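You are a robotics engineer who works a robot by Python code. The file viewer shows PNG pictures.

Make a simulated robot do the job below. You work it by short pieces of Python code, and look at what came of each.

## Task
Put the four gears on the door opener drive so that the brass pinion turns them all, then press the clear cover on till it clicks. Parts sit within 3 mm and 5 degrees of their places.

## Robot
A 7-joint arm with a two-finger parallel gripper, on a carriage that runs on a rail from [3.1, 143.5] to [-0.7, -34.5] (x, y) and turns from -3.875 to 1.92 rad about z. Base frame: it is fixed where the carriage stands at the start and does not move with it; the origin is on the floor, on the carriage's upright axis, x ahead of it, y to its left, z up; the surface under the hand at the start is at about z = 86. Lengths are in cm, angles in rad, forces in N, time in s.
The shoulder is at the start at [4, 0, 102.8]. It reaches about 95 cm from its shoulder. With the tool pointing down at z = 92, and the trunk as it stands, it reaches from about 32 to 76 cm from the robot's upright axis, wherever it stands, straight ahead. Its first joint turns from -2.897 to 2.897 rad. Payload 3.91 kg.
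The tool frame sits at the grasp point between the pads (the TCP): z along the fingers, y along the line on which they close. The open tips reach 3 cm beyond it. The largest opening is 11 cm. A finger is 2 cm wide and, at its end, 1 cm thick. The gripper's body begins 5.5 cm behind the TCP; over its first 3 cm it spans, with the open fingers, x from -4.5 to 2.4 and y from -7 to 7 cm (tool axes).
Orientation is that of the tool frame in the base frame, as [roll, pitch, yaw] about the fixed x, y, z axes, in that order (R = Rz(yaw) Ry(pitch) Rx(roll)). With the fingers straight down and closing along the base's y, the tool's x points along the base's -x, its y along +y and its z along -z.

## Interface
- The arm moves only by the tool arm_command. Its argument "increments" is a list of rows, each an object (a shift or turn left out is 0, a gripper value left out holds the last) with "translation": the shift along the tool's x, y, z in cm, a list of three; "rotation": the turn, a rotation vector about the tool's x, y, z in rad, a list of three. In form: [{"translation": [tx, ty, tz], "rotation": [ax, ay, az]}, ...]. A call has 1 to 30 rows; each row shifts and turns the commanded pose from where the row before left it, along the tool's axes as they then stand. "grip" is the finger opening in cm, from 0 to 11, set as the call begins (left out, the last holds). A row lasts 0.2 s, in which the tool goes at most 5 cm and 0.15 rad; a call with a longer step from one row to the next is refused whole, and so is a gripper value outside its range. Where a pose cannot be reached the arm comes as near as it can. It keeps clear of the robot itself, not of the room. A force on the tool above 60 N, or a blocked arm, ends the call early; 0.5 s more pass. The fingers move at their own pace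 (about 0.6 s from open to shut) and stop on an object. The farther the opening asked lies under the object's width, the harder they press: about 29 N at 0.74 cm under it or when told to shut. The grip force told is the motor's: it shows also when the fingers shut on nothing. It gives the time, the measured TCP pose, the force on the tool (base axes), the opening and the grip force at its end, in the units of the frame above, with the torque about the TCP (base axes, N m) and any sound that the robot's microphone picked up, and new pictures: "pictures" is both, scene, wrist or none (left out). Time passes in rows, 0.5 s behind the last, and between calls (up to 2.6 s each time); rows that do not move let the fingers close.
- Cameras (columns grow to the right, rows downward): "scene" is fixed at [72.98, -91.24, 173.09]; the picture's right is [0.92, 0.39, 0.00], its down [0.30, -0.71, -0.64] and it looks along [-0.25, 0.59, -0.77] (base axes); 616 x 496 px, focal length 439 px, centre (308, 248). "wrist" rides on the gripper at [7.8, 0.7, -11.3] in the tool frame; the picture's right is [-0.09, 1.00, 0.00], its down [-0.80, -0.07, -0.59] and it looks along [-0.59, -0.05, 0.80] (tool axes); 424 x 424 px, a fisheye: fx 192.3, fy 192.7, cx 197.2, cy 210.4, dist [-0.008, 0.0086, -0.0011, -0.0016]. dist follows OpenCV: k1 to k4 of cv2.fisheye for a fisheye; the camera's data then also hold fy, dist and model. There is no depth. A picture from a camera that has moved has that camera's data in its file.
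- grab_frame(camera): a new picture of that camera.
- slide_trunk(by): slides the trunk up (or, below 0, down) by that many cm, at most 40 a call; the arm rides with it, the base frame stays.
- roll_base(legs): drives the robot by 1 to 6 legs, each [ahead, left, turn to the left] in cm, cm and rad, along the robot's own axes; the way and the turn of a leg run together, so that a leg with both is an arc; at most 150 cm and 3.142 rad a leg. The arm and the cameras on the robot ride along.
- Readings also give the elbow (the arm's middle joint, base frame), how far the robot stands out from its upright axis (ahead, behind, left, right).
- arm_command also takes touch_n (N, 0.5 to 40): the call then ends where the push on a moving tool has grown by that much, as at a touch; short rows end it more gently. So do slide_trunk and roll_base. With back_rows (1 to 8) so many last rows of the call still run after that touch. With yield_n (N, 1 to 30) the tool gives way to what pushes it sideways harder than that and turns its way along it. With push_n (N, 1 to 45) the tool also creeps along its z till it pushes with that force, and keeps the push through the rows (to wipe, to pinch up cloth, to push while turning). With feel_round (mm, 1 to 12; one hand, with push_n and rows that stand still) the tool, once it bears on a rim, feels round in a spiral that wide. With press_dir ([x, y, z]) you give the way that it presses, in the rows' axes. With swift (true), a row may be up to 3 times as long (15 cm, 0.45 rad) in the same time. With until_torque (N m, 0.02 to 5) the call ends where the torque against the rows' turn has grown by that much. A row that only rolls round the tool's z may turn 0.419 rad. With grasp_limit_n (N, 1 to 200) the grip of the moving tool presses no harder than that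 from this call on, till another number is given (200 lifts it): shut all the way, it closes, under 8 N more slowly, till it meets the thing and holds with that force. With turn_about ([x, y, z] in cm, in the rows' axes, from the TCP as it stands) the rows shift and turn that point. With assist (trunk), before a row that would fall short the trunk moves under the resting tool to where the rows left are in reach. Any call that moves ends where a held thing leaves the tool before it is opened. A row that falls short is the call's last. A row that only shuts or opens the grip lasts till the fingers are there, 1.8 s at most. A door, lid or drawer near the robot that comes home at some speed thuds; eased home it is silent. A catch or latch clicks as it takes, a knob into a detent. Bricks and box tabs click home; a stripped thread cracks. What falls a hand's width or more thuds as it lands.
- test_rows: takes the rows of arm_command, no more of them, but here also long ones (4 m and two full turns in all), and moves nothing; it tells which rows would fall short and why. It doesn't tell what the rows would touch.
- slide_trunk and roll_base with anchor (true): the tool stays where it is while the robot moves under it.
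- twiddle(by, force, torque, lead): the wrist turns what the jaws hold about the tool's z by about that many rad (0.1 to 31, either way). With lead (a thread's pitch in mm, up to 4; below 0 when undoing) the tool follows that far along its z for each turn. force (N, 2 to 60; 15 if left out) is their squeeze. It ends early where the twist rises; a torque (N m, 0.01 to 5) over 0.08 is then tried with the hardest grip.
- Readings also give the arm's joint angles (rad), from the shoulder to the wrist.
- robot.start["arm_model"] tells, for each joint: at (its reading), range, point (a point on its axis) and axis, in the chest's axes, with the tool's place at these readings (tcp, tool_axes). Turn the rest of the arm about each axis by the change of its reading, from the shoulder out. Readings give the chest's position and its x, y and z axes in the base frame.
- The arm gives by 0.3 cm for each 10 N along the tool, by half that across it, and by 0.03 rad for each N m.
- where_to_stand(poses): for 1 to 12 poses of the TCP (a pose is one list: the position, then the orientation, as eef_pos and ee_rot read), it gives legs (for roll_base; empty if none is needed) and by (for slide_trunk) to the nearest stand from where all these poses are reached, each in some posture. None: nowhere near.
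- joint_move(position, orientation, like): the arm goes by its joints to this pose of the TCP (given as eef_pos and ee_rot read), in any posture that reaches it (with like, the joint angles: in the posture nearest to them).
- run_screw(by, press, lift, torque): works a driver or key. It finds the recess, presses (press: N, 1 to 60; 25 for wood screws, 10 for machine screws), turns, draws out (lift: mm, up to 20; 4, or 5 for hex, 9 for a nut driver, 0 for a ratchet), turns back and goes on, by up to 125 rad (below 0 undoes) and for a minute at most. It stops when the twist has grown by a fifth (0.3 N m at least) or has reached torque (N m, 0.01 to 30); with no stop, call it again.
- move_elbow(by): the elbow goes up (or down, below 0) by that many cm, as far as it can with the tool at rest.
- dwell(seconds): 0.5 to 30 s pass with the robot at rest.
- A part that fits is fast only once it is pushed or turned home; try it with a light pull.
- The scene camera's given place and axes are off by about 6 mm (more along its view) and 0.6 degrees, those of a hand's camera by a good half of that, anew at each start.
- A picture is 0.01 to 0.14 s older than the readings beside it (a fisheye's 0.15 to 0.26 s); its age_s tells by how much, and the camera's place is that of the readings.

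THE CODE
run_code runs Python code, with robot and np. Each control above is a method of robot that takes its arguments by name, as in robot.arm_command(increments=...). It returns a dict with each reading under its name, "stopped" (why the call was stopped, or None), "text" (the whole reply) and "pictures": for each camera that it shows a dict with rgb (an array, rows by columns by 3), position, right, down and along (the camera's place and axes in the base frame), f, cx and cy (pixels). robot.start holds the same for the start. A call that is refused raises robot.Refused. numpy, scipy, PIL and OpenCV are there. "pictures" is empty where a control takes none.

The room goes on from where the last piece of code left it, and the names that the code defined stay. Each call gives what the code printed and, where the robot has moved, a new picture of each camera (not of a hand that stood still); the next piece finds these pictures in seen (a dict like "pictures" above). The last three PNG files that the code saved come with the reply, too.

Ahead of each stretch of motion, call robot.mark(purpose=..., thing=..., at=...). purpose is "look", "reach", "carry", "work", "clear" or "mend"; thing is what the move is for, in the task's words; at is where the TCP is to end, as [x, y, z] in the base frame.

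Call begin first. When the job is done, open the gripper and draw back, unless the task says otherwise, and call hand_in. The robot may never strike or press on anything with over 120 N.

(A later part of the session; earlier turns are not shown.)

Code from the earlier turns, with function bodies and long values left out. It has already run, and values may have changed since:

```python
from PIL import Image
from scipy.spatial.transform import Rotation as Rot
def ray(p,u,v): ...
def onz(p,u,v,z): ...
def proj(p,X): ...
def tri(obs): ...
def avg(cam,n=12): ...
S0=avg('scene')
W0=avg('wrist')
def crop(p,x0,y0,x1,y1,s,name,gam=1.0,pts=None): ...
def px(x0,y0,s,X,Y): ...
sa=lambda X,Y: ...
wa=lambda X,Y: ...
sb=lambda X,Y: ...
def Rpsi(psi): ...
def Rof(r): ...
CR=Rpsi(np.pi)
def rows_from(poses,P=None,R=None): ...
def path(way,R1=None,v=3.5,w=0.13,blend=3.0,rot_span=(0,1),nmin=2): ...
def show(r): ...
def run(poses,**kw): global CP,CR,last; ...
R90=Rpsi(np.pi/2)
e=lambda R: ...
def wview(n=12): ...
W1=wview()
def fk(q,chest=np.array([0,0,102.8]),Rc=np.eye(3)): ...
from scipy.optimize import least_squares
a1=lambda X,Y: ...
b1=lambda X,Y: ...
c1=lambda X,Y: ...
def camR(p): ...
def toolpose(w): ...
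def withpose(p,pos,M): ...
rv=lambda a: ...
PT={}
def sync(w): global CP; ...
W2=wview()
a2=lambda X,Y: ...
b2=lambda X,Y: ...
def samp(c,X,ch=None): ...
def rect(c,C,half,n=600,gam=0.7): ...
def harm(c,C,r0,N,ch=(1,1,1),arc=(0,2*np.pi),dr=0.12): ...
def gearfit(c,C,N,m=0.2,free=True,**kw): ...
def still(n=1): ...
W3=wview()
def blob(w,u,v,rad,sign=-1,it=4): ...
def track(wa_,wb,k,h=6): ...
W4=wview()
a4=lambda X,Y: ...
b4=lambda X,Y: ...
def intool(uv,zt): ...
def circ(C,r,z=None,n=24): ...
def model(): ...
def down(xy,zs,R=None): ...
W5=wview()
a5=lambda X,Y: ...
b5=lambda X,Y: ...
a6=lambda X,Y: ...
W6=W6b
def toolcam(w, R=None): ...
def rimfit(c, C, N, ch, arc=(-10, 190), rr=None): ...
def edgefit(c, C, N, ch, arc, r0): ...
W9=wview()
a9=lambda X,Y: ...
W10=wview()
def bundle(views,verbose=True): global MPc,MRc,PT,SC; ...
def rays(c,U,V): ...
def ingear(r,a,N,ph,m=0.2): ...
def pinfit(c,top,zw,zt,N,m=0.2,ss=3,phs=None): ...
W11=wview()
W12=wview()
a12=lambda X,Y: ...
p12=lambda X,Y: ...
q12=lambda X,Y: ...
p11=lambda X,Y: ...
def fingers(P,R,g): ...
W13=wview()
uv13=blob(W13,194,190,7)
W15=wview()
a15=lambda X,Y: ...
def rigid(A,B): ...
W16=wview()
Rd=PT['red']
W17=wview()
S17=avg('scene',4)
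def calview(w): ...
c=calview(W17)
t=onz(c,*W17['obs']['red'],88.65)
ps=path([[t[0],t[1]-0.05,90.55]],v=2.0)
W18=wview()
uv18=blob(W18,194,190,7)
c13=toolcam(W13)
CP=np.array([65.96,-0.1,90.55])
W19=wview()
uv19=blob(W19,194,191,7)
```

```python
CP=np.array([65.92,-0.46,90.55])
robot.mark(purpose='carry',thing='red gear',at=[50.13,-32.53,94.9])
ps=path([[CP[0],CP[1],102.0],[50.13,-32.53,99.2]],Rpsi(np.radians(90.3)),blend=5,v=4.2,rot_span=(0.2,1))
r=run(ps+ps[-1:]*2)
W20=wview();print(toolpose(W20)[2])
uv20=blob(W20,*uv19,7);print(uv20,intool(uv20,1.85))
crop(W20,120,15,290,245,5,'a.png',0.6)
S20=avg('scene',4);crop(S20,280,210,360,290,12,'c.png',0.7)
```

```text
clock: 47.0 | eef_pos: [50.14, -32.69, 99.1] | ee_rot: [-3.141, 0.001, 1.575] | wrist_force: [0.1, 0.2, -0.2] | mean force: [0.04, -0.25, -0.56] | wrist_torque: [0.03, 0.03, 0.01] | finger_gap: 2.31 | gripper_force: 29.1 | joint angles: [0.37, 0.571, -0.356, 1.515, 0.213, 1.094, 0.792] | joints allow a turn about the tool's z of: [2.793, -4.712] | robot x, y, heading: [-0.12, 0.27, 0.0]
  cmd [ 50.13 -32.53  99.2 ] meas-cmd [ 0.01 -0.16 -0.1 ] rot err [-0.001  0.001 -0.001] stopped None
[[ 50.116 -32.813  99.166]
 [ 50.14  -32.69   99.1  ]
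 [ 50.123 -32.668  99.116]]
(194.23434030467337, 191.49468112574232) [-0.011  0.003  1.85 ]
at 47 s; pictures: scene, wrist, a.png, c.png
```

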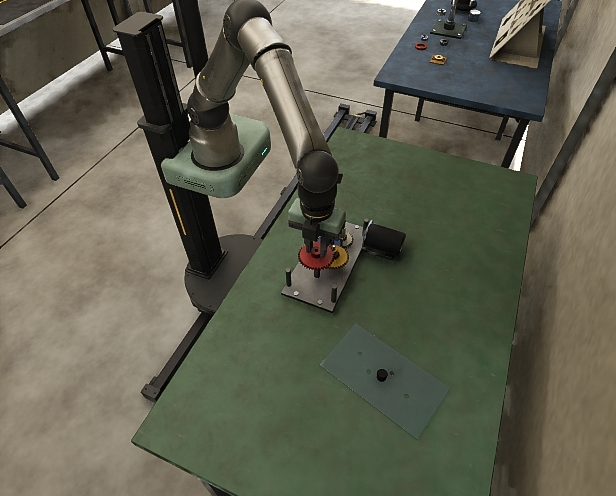

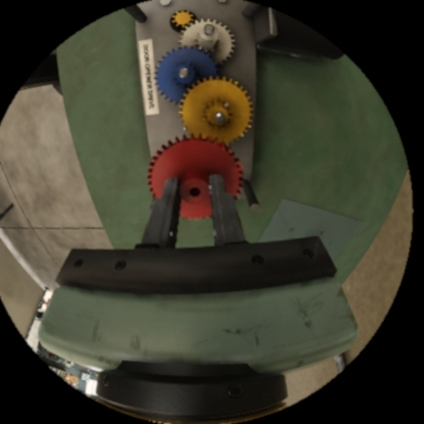

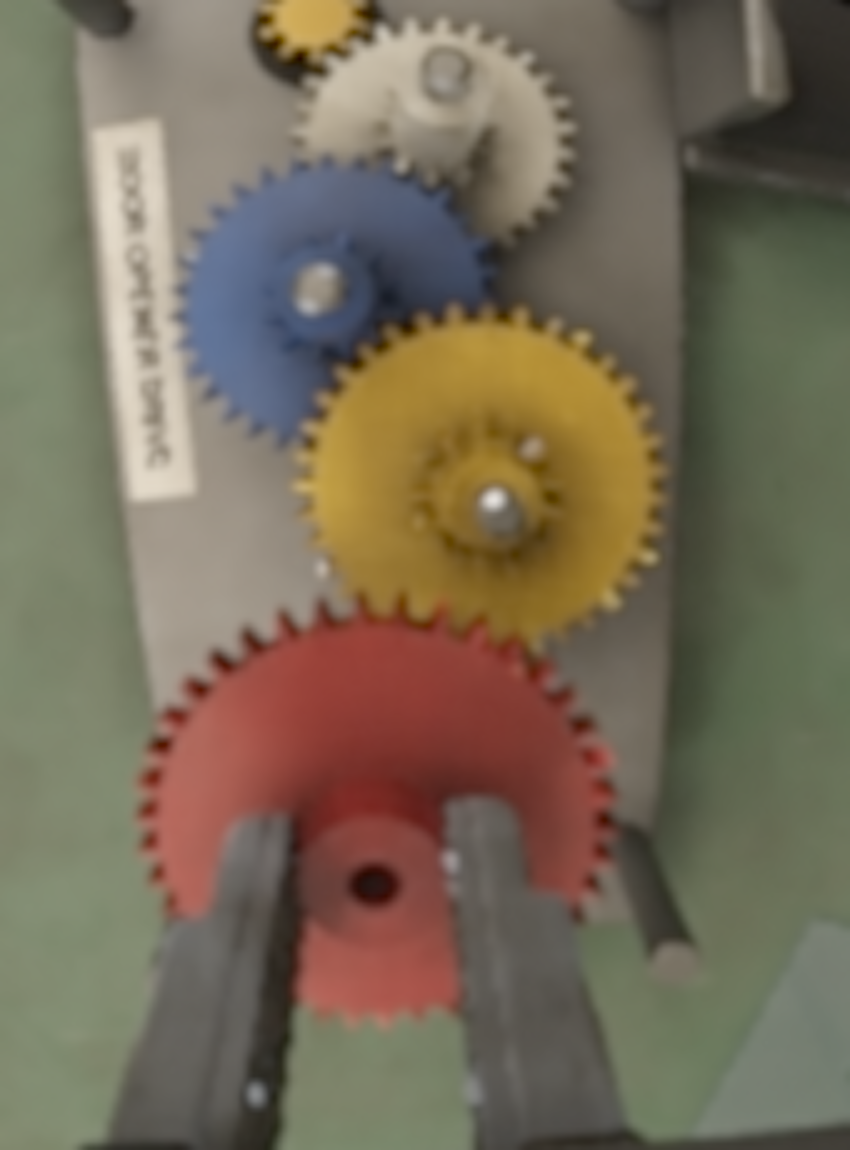

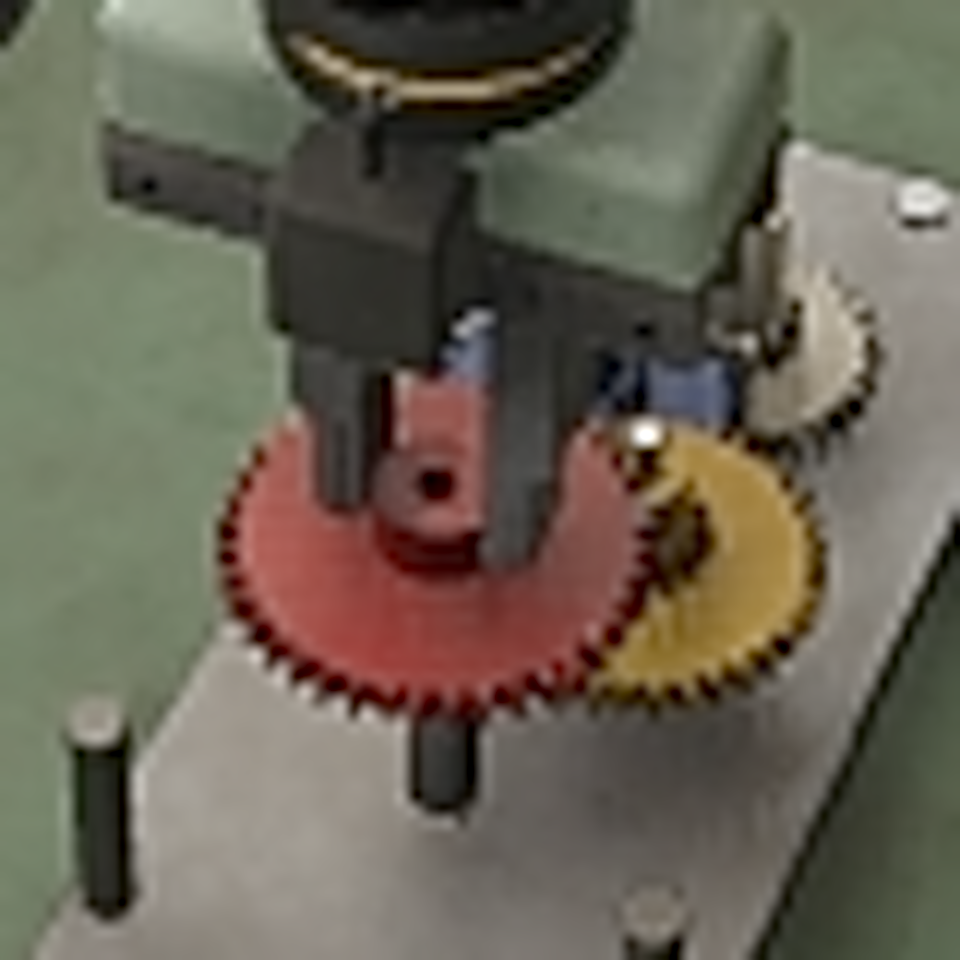

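```python
a20=lambda X,Y:px(120,15,5,X,Y);a16=lambda X,Y:px(70,25,6,X,Y)
W20['obs']={'pin':a20(314,15),'s1':a20(446,70),'s2':a20(319,287),'s3':a20(500,511),'lab4':a20(93,128),'lab3':a20(159,119),'lab1':a20(130,501),'lab2':a20(197,495),'pB':a20(676,962),'rh':uv20}
W16['obs']={'pin':a16(446,221),'bC':a16(317,87),'s1':a16(568,394),'s2':a16(443,769),'s3':a16(745,1041),'lab4':a16(191,413),'lab3':a16(272,385),'lab1':a16(330,903),'lab2':a16(404,886)}
S0['obs']['rh']=px(280,210,12,434,482)
VIEWS=[W0,W1,W2,W3,W4,W5,W6,W9,W10,W11,W12,W15,W16,W17,W20];bundle(VIEWS,['s1','s2','s3','s4','rh','pA','pin','knob'])
P20,R20=W20['cal']['tool'];c=W20['cal'];print(W16['cal']['tool'][0],P20)
zp=PT['pin'][2]
cy=gearfit(c,np.r_[PT['s3'][:2],zp+2],36,ch=(1,0,-1));print('yellow',cy)
print('red',gearfit(c,P20+[0,0,-3.25],40,ch=(1,-1,0),arc=np.radians([-10,190])))
for N in(12,13,14): print(N,gearfit(c,np.r_[cy[0][:2],zp+3],N,free=False))
Image.fromarray(rect(c,np.r_[cy[0][:2],zp+3],2,600)).save('a.png')
```

```text
0 rms 0.20 {'pin': (0.1, 0.6)} 
1 rms 0.43 {'cC': (0.6, 0.2), 'pA': (-0.3, 0.6), 'lab1': (0.7, 0.1), 'lab2': (0.2, -1.1), 'lab3': (-0.8, -0.9)} [ 0.026 -0.016  0.052 -0.    -0.001  0.   ]
2 rms 0.28 {'bC': (-0.7, -0.2), 'lab1': (0.2, -0.6)} [-0.034 -0.024  0.157 -0.004  0.005 -0.002]
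3 rms 0.22 {} [-0.132 -0.063  0.064 -0.003  0.004 -0.   ]
4 rms 0.33 {'lab1': (-0.5, 0.9)} [-0.044 -0.001 -0.07  -0.001  0.001  0.001]
5 rms 0.21 {} [ 0.046  0.097  0.014 -0.002  0.002  0.   ]
6 rms 0.31 {'lab1': (0.6, -0.6), 'cC': (-0.3, 0.7)} [ 0.023 -0.037 -0.03  -0.    -0.    -0.   ]
7 rms 0.02 {} [ 0.002 -0.203  0.067 -0.001 -0.    -0.001]
8 rms 0.20 {} [-0.001  0.178 -0.038  0.003 -0.001 -0.004]
9 rms 0.33 {'bD': (0.0, -0.8), 's1': (-0.8, 0.2)} [ 0.04  -0.006 -0.007  0.    -0.001 -0.001]
10 rms 0.22 {} [-0.065  0.027 -0.043 -0.     0.     0.001]
11 rms 0.15 {} [0.031 0.207 0.033 0.001 0.    0.   ]
12 rms 0.23 {'lab2': (0.6, 0.4)} [ 0.037  0.037 -0.019  0.    -0.    -0.   ]
13 rms 0.32 {'s1': (0.6, 0.1), 'lab2': (0.7, 0.5)} [-0.001 -0.068 -0.006  0.     0.     0.   ]
14 rms 0.02 {} [ 0.007  0.002 -0.001  0.    -0.    -0.   ]
15 rms 0.33 {'s1': (-0.0, -0.6), 's2': (-0.6, 0.1), 's3': (0.1, 0.7), 'lab3': (0.3, -0.7)} [-0.07  -0.034  0.093  0.    -0.    -0.   ]
scene [-0.385 -0.533  0.708 -0.002  0.004 -0.011] 
mount [-0.099  0.241  0.303  0.002 -0.009 -0.006  0.721  2.996  0.179] 
 sd [0.086 0.04  0.243 0.002 0.002 0.002 0.144 0.098 0.058]
knob [ 71.939 -51.335  88.43 ] [0.104 0.094 0.262]
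pA [ 45.02  -37.628  93.065] [0.049 0.068 0.249]
pin [ 49.983 -16.823  88.616] [0.039 0.07  0.25 ]
rh [ 50.05  -32.861  97.288] [0.042 0.076 0.254]
s1 [ 52.123 -19.999  94.021] [0.036 0.071 0.248]
s2 [ 49.846 -23.71   94.017] [0.035 0.068 0.247]
s3 [ 52.529 -27.763  94.017] [0.037 0.066 0.248]
s4 [ 50.129 -32.547  94.02 ] [0.049 0.068 0.248]
[ 52.582 -27.771  94.886] [ 50.056 -32.757  99.221]
yellow (array([ 52.543, -27.752,  90.616]), -4.45, 5.1)
red (array([ 50.079, -32.719,  95.971]), -1.28, 4.1)
12 (array([ 52.543, -27.752,  91.616]), 10.89, 4.6)
13 (array([ 52.543, -27.752,  91.616]), 13.28, 4.8)
14 (array([ 52.543, -27.752,  91.616]), -5.21, 2.7)
at 47 s; pictures: a.png
```

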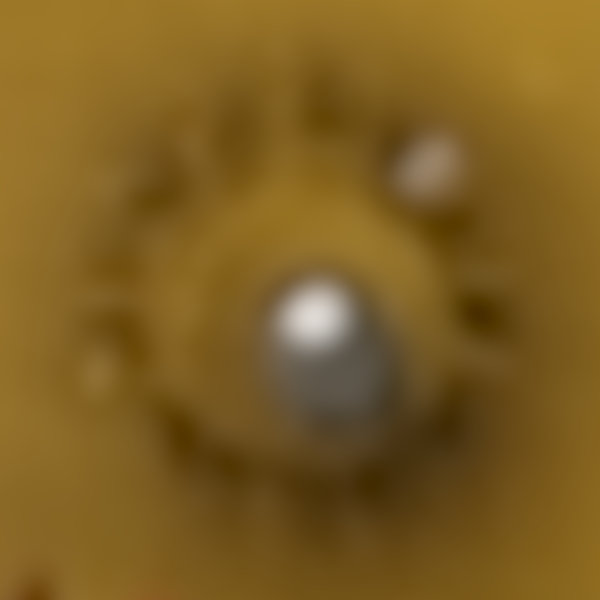

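```python
CP=np.array([50.235,-32.561,99.17])   # sum of all commanded steps
zs=[98.9,98.65,98.4,98.15,97.9,97.55,97.1,96.6,96.2,95.9,95.65,95.4,95.2,95.0,94.85,94.7,94.55]
r=run(down((50.22,-32.47),zs),touch_n=7)
W21=wview();print(toolpose(W21)[2])
crop(W21,110,5,300,235,5,'a.png',0.7)
S21=avg('scene',4);crop(S21,280,210,360,290,12,'c.png',0.7)
```

```text
clock: 51.1 | eef_pos: [50.14, -32.49, 94.92] | ee_rot: [-3.141, 0.001, 1.575] | wrist_force: [0.4, 0.3, 0.0] | wrist_torque: [-0.01, -0.03, 0.01] | finger_gap: 2.31 | gripper_force: 29.2 | joint angles: [0.374, 0.614, -0.344, 1.566, 0.232, 1.002, 0.78] | joints allow a turn about the tool's z of: [2.793, -4.712] | robot x, y, heading: [-0.12, 0.27, 0.0] | stopped in row 17: the force on the tool changed by as much as was asked; the commanded pose now lies on the row's line, as far along as the tool got
  cmd [ 50.22 -32.47  94.55] meas-cmd [-0.08 -0.02  0.37] rot err [-0.001  0.001 -0.001] stopped stopped in row 17: the force on the tool changed by as much as was asked; the commanded pose now lies on the row's line, as far along as the tool got
[[ 50.14  -32.536  94.82 ]
 [ 50.14  -32.49   94.92 ]
 [ 50.072 -32.496  95.02 ]]
at 51 s; pictures: scene, wrist, a.png, c.png
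```

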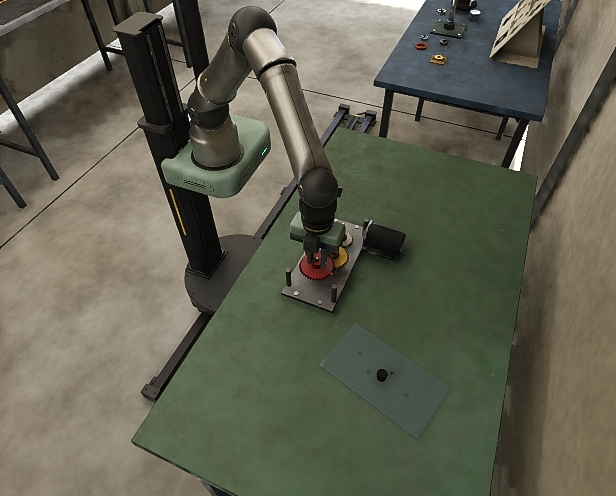

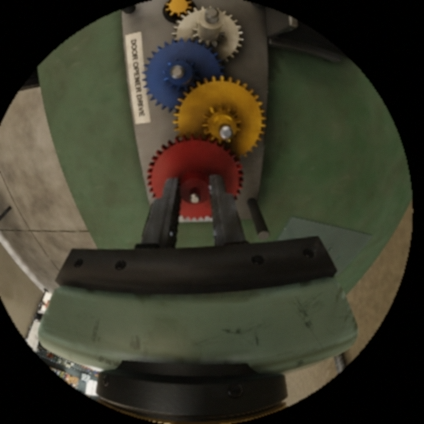

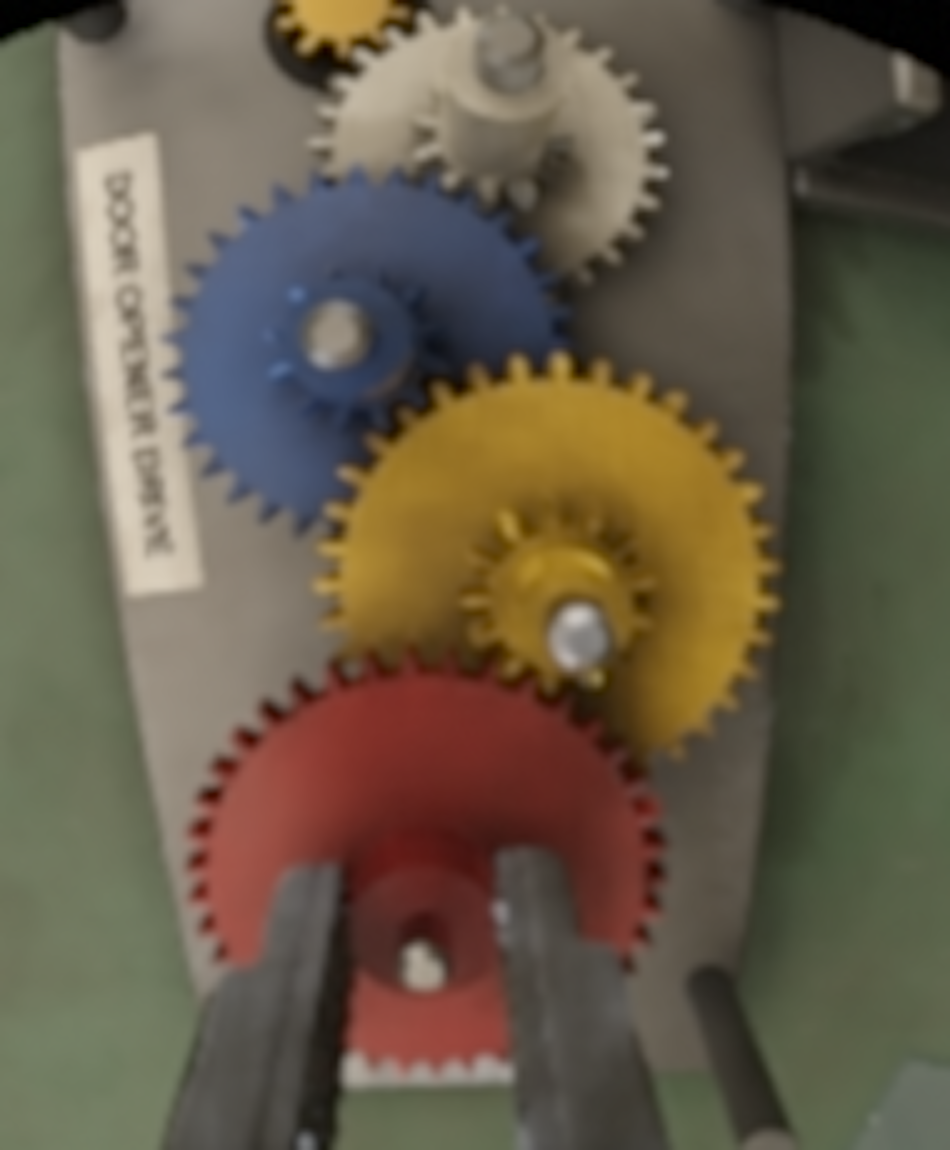

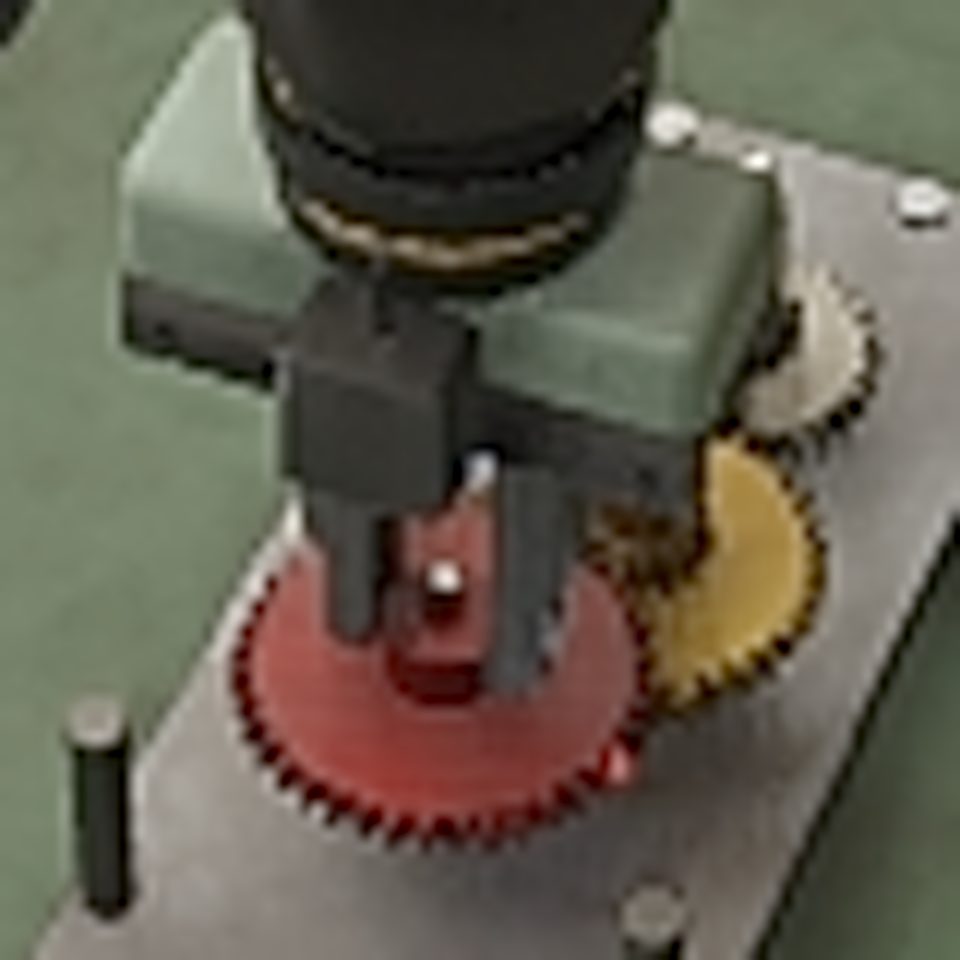

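```python
CP=np.array([50.22,-32.47,94.92])
K=PT['knob'];RK=Rpsi(np.radians(177.35))
print(robot.where_to_stand(poses=[[float(K[0]),float(K[1]),90.1]+e(RK)])['text'])
robot.mark(purpose='clear',thing='red gear',at=[54.0,-35.8,101.0])
r=run(still(1),grip=5.0)
ps=path([[CP[0],CP[1],101.0],[54.0,-35.8,101.0]],Rpsi(np.radians(110)),blend=3,v=3.5,w=0.14,rot_span=(0.3,1))
r=run(ps)
W22=wview();W22['stale']=True
robot.mark(purpose='reach',thing='clear cover',at=[float(K[0]),float(K[1]),90.1])
last=robot.roll_base(legs=[[-0.73,-34.3,0.0]],anchor=True);print(last['text'])
for P in([K[0],K[1],95.0],[K[0],K[1],90.1],[K[0]-3,K[1]+3,99.0]):
    print(robot.test_rows(increments=rows_from([(np.array(P),RK)]))['text'])
crop(W22,90,0,330,240,5,'a.png',0.7)
```

```text
legs: [[-0.76, -34.94, 0.0]]
by: 10.0
clock: 51.6 | eef_pos: [50.13, -32.49, 94.92] | ee_rot: [-3.141, 0.001, 1.575] | wrist_force: [0.0, 0.9, -0.1] | mean force: [-0.06, 0.04, -0.09] | wrist_torque: [-0.02, 0.02, 0.02] | finger_gap: 4.97 | gripper_force: 0.0 | joint angles: [0.374, 0.614, -0.344, 1.566, 0.232, 1.0, 0.78] | joints allow a turn about the tool's z of: [2.793, -4.712] | robot x, y, heading: [-0.12, 0.27, 0.0]
  cmd [ 50.22 -32.47  94.92] meas-cmd [-0.09 -0.02  0.  ] rot err [-0.001  0.001 -0.001] stopped None
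clock: 53.2 | eef_pos: [54.07, -35.78, 101.06] | ee_rot: [-3.139, 0.001, 1.921] | wrist_force: [0.6, 1.6, 0.0] | wrist_torque: [0.02, 0.01, 0.0] | finger_gap: 4.97 | gripper_force: 0.0 | joint angles: [0.456, 0.681, -0.276, 1.255, 0.182, 1.232, 0.487] | joints allow a turn about the tool's z of: [2.793, -3.84] | robot x, y, heading: [-0.12, 0.27, 0.0]
  cmd [ 54.  -35.8 101. ] meas-cmd [0.07 0.02 0.06] rot err [-0.002  0.002  0.001] stopped None
clock: 60.4
eef_pos: [54.13, -35.63, 101.03]
ee_rot: [-3.14, 0.002, 1.912]
wrist_force: [1.0, 0.2, 0.2]
wrist_torque: [-0.04, 0.02, 0.0]
finger_gap: 4.97
gripper_force: 0.0
joint angles: [-0.131, 0.396, -0.204, 1.712, 0.089, 1.044, 1.119]
elbow: [21.29, -32.07, 136.42]
trunk travel left (down, up): [-47.3, 11.7]
robot x, y, heading: [-0.74, -34.04, -0.005]
stands out: [60.9, 20.9, 198.4, 22.0]
chest position: [-0.78, -33.71, 102.76]
chest axes: [[1.0, -0.0077, 0.0001], [0.0077, 1.0, -0.0001], [-0.0001, 0.0001, 1.0]]
every row is in reach
every row is in reach
every row is in reach
at 60 s; pictures: scene, wrist, a.png
```

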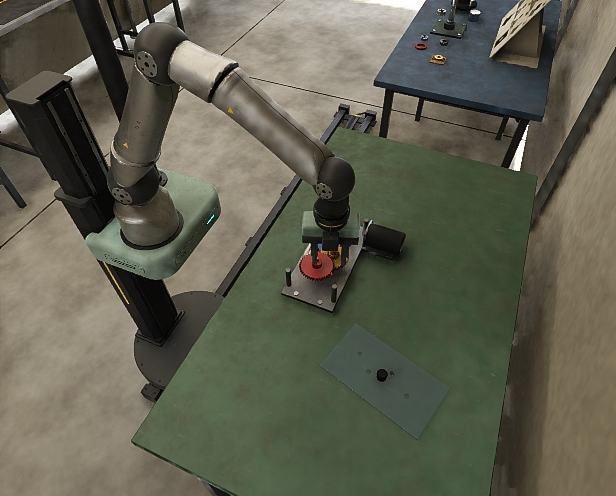

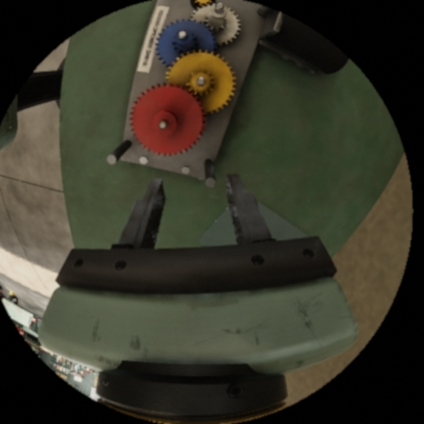

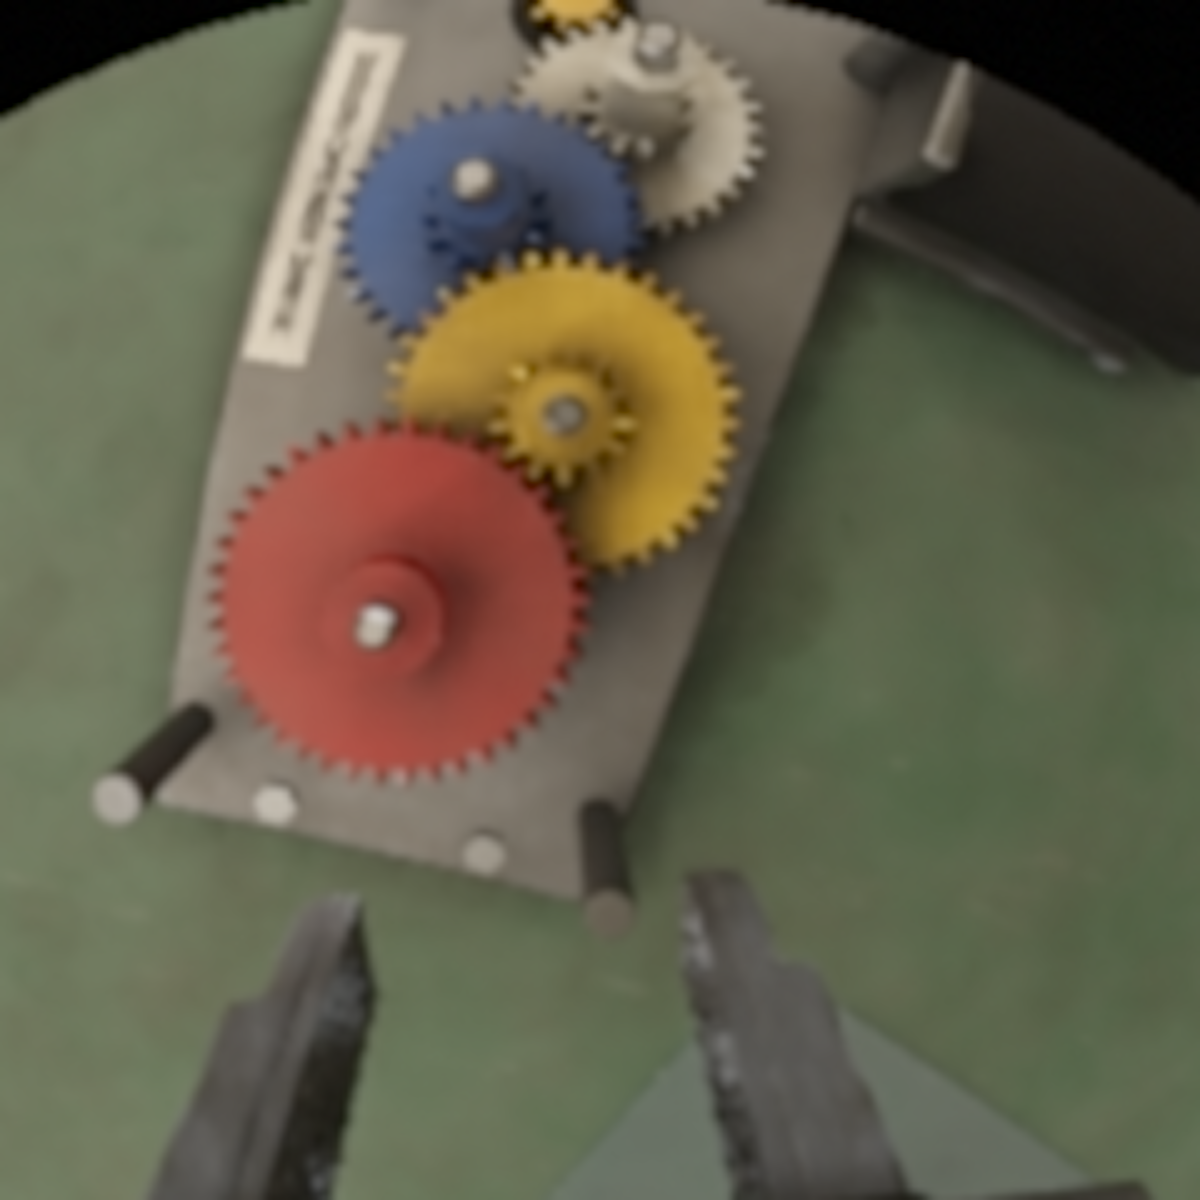

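```python
a22=lambda X,Y:px(90,0,5,X,Y)
W22['obs']={'s1':a22(658,43),'s2':a22(474,177),'s3':a22(566,415),'s4':a22(375,628),'pA':a22(117,799),'pB':a22(609,914),'bA':a22(275,805),'bB':a22(484,856),'lab4':a22(344,27),'lab3':a22(406,36),'lab1':a22(242,360),'lab2':a22(302,369)}
W23=wview();W23['nofk']=True;W23['obs']={k:track(W22,W23,k) for k in W22['obs']}
VIEWS=VIEWS+[W22];bundle(VIEWS,None)
for k in('s1','s2','s3','s4','knob','pA'): print(k,PT[k])
def pnp(w,sp=0.5,sr=0.01,pts=None):
    pts=PT if pts is None else pts
    P,R,_=toolpose(w);ks=[k for k in w['obs'] if k in pts]
    def cam(d):
        Rr=rv(d[3:])@R;c=withpose(w,P+d[:3]+Rr@MPc,Rr@MRc);c['tool']=(P+d[:3],Rr);return c
    f=lambda d:np.r_[(proj(cam(d),np.array([pts[k] for k in ks]))-np.array([w['obs'][k] for k in ks])).ravel()/0.35,d[:3]/sp,d[3:]/sr]
    so=least_squares(f,np.zeros(6));print('pnp d',so.x,'rms px',np.sqrt((so.fun[:-6]**2).mean())*0.35);return cam(so.x)
c=pnp(W22,0.5,np.array([.003,.003,.01]));c=pnp(W23,0.5,np.array([.002,.002,.01]));print(c['tool'][0],Rot.from_matrix(c['tool'][1]@CR.T).as_rotvec())
ps=path([[K[0]-3,K[1]+2.6,98.3],[K[0],K[1],94.8]],RK,blend=4,v=3.5,w=0.14)
print(robot.test_rows(increments=rows_from(ps))['text'])
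r=run(ps+ps[-1:]*2,grip=4.5)
W24=wview();W24['nofk']=True;print(toolpose(W24)[2])
crop(W24,90,40,310,250,5,'a.png',0.7)
S24=avg('scene',4);crop(S24,275,205,365,315,10,'c.png',0.7)
```

```text
s1 [ 52.117 -20.004  93.989]
s2 [ 49.843 -23.707  93.992]
s3 [ 52.539 -27.761  93.987]
s4 [ 50.157 -32.549  93.988]
knob [ 71.952 -51.335  88.403]
pA [ 45.001 -37.64   93.059]
pnp d [-0.084  0.005  0.109  0.    -0.003 -0.007] rms px 0.21465030375772104
pnp d [-0.078 -0.189  0.007  0.    -0.007  0.002] rms px 1.598511391839507
[ 54.035 -35.833 101.03 ] [-0.001 -0.007 -0.007]
every row is in reach
clock: 62.9 | eef_pos: [71.75, -51.47, 94.87] | ee_rot: [-3.136, -0.003, 3.087] | wrist_force: [0.0, -0.4, 0.3] | mean force: [0.58, -0.23, 0.07] | wrist_torque: [0.01, 0.02, 0.0] | finger_gap: 4.5 | gripper_force: 0.2 | joint angles: [0.25, 1.047, 0.019, 0.716, -0.023, 1.382, -0.187] | joints allow a turn about the tool's z of: [3.316, -2.967] | robot x, y, heading: [-0.74, -34.04, -0.005]
  cmd [ 71.939 -51.335  94.8  ] meas-cmd [-0.189 -0.135  0.07 ] rot err [-0.005  0.003 -0.008] stopped None
[[ 71.893 -51.378  94.841]
 [ 71.75  -51.47   94.87 ]]
at 63 s; pictures: scene, wrist, a.png, c.png
```

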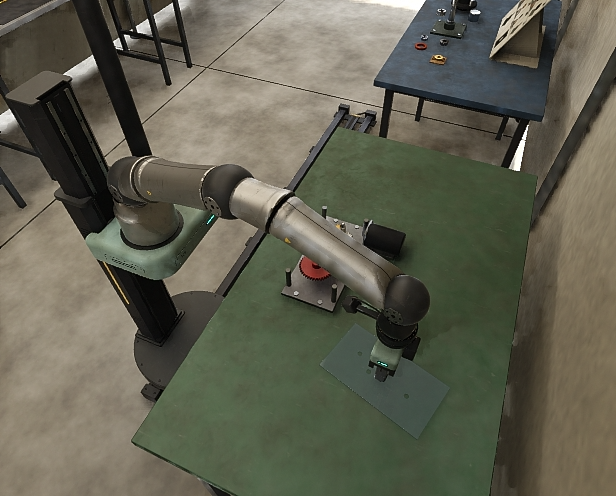

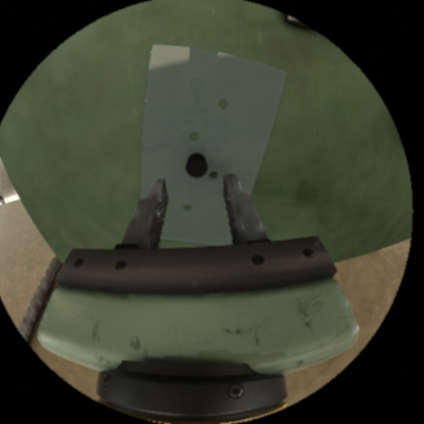

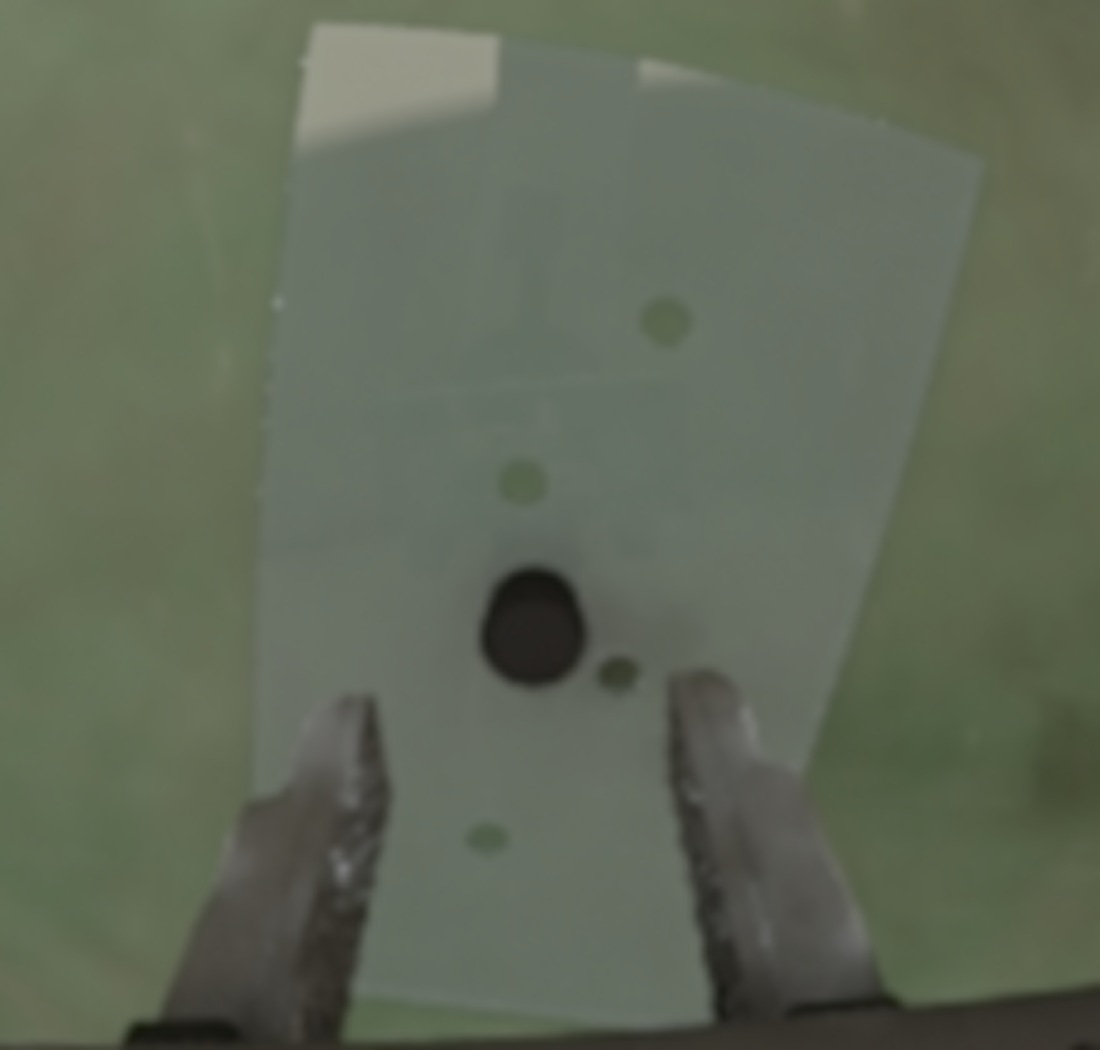

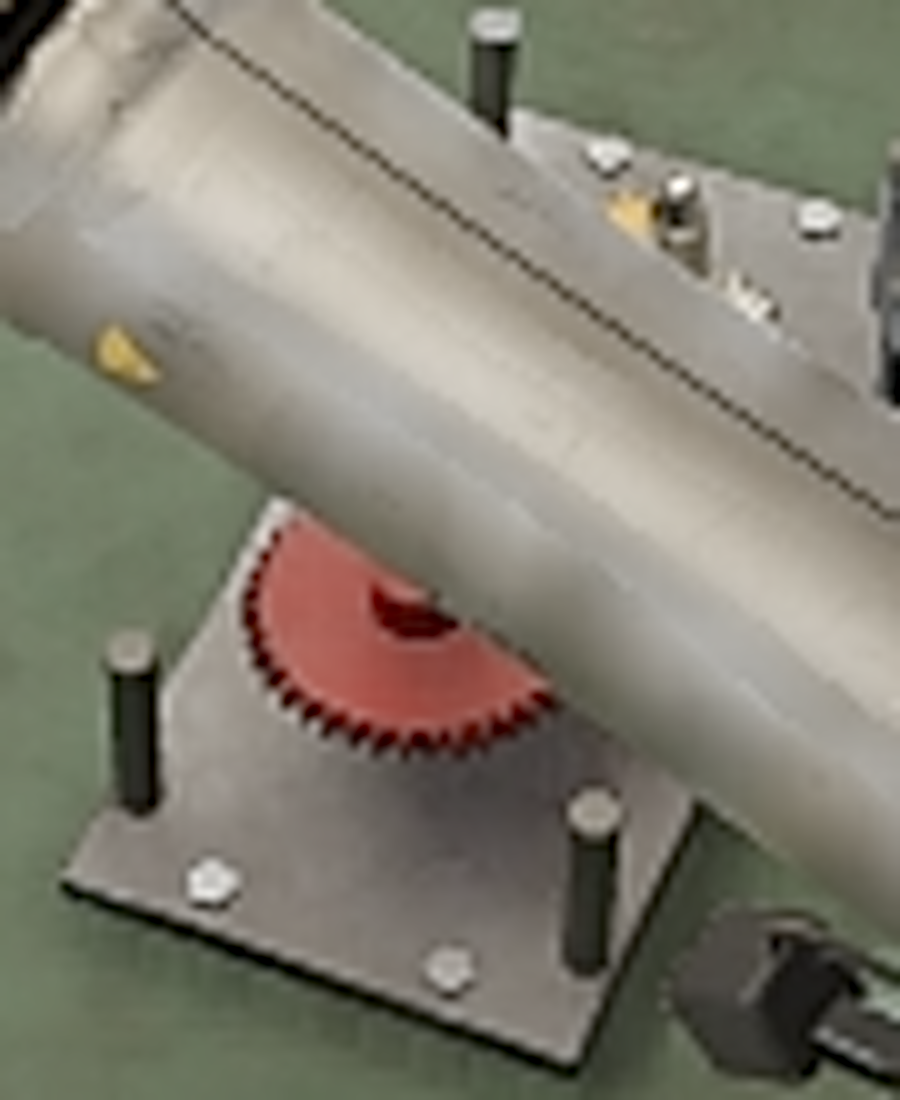

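```python
a24=lambda X,Y:px(90,40,5,X,Y)
def blobc(w,u,v,rad,ch=(0,0,1),sign=-1):
    q={'flt':(w['flt']@np.array(ch,float))[...,None]};return blob(q,u,v,rad,sign)
W24['obs']={'h1':blobc(W24,*a24(666,321),8),'h2':blobc(W24,*a24(523,482),8),'h3':blobc(W24,*a24(618,674),6),'h4':blobc(W24,*a24(487,838),6),'knob':a24(533,636),'c4':a24(313,23),'c1':a24(986,160)}
print(W24['obs'])
W24['stale']=True
VIEWS=VIEWS+[W24];bundle(VIEWS,None)
for k in('h1','h2','h3','h4','knob','c1','c2','c3','c4','s1','s2','s3','s4','pA'): print(k,PT[k])
P24,R24=W24['cal']['tool'];print(P24,Rot.from_matrix(R24@CR.T).as_rotvec(),Rot.from_matrix(toolpose(W24)[1]@CR.T).as_rotvec())
pf,Rf=fk(last['joint angles'],np.array([-0.75,-34.0,102.8]));print(pf,Rot.from_matrix(Rf@CR.T).as_rotvec(),last['trunk travel left (down, up)'])
H=[PT['h%d'%i] for i in(1,2,3,4)];SH=np.array([PT['s%d'%i] for i in(1,2,3,4)]);t,T=rigid(H,SH);print(np.degrees(t),T(H)-SH[:,:2],T(PT['knob']),T([PT['c%d'%i] for i in(1,2,3,4)]))
c=calview(W24);H=[onz(c,*W24['obs']['h%d'%i],86.65) for i in(1,2,3,4)];t,T=rigid(H,SH);print(np.degrees(t),T(H)-SH[:,:2],onz(c,*W24['obs']['knob'],PT['knob'][2]))
print('bracket',tri([(W5['cal'],*b5(985,520)),(W11['cal'],*p11(988,505)),(W15['cal'],*a15(688,315))]))
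```

```text
{'h1': (222.63911867199587, 103.88169540965718), 'h2': (193.99810842408078, 136.08207337738253), 'h3': (213.0677375790746, 174.25737436918047), 'h4': (186.96001008919768, 207.1340258191741), 'knob': (196.2, 166.8), 'c4': (152.2, 44.2), 'c1': (286.8, 71.6)}
h1 [ 66.212 -48.068  86.762]
h2 [ 69.174 -51.262  86.757]
h3 [ 73.757 -49.792  86.756]
h4 [ 77.797 -53.398  86.765]
knob [ 71.927 -51.365  88.382]
c1 [ 62.948 -41.275  86.748]
c2 [ 85.584 -48.384  86.753]
c3 [ 81.729 -60.741  86.761]
c4 [ 59.125 -53.708  86.759]
s1 [ 52.114 -20.015  93.979]
s2 [ 49.84  -23.716  93.982]
s3 [ 52.536 -27.77   93.976]
s4 [ 50.153 -32.555  93.977]
pA [ 44.998 -37.642  93.05 ]
[ 71.899 -51.472  94.929] [-0.006  0.004 -0.01 ] [-0.006  0.003 -0.011]
[ 71.916 -51.18   94.87 ] [-0.005  0.005 -0.003] [-47.3, 11.7]
-74.18232757267465 [[ 0.006  0.013]
 [ 0.014 -0.006]
 [-0.018  0.039]
 [-0.003 -0.046]] [ 50.506 -26.4  ] [[ 57.766 -15.01 ]
 [ 57.097 -38.727]
 [ 44.157 -38.386]
 [ 44.762 -14.721]]
-74.22305443172587 [[ 0.007  0.029]
 [ 0.017 -0.006]
 [-0.018  0.035]
 [-0.005 -0.058]] [ 71.812 -51.335  88.382]
bracket (array([ 57.78 , -19.736,  91.901]), [0.08, 0.08, 0.02])
at 63 s; pictures: none, as the robot has not moved
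```

```python
ps=path([[CP[0]-0.02,CP[1]+0.04,90.05]],v=2.0)
r=run(ps+ps[-1:])
W25=wview();W25['nofk']=True;print(toolpose(W25)[2])
c=calview(W25)
crop(W25,120,70,290,250,6,'a.png',0.7,proj(c,np.array([PT[k] for k in('h1','h2','h3','h4','knob')])))
W25['obs']={k:blobc(W25,*proj(c,PT[k]),9) for k in('h1','h2')}
tc=toolcam(W25);t,T=rigid([PT['h1'],PT['h2']],[onz(tc,*W25['obs'][k],-3.35) for k in('h1','h2')]);off=T(PT['knob']);print('knob off',off)
if np.abs(off).max()<0.3:
    r=run(still(2),grip=0)
    W26=wview();W26['nofk']=True;print(toolpose(W26)[2]);crop(W26,120,70,290,250,6,'b.png',0.7)
```

```text
clock: 64.1 | eef_pos: [71.92, -51.35, 90.02] | ee_rot: [-3.136, -0.003, 3.085] | wrist_force: [0.4, 1.2, -0.4] | wrist_torque: [0.02, 0.02, -0.01] | finger_gap: 4.5 | gripper_force: 0.1 | joint angles: [0.248, 1.082, 0.017, 0.784, -0.023, 1.279, -0.183] | joints allow a turn about the tool's z of: [3.491, -2.967] | robot x, y, heading: [-0.74, -34.04, -0.005]
  cmd [ 71.919 -51.295  90.05 ] meas-cmd [ 0.001 -0.055 -0.03 ] rot err [-0.005  0.003 -0.01 ] stopped None
[[ 71.975 -51.37   89.981]
 [ 71.92  -51.35   90.02 ]]
knob off [0.114 0.112]
clock: 64.8 | eef_pos: [71.92, -51.34, 90.05] | ee_rot: [-3.136, -0.001, 3.085] | wrist_force: [-0.7, -0.8, 0.1] | mean force: [-0.02, 0.38, -0.03] | wrist_torque: [-0.02, 0.02, 0.02] | finger_gap: 2.07 | gripper_force: 29.4 | joint angles: [0.248, 1.08, 0.017, 0.784, -0.023, 1.279, -0.183] | joints allow a turn about the tool's z of: [3.491, -2.967] | robot x, y, heading: [-0.74, -34.04, -0.005]
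  cmd [ 71.919 -51.295  90.05 ] meas-cmd [ 0.001 -0.045  0.   ] rot err [-0.006  0.001 -0.01 ] stopped None
[[ 71.979 -51.362  90.011]
 [ 71.92  -51.34   90.05 ]]
at 65 s; pictures: scene, wrist, a.png, b.png
```

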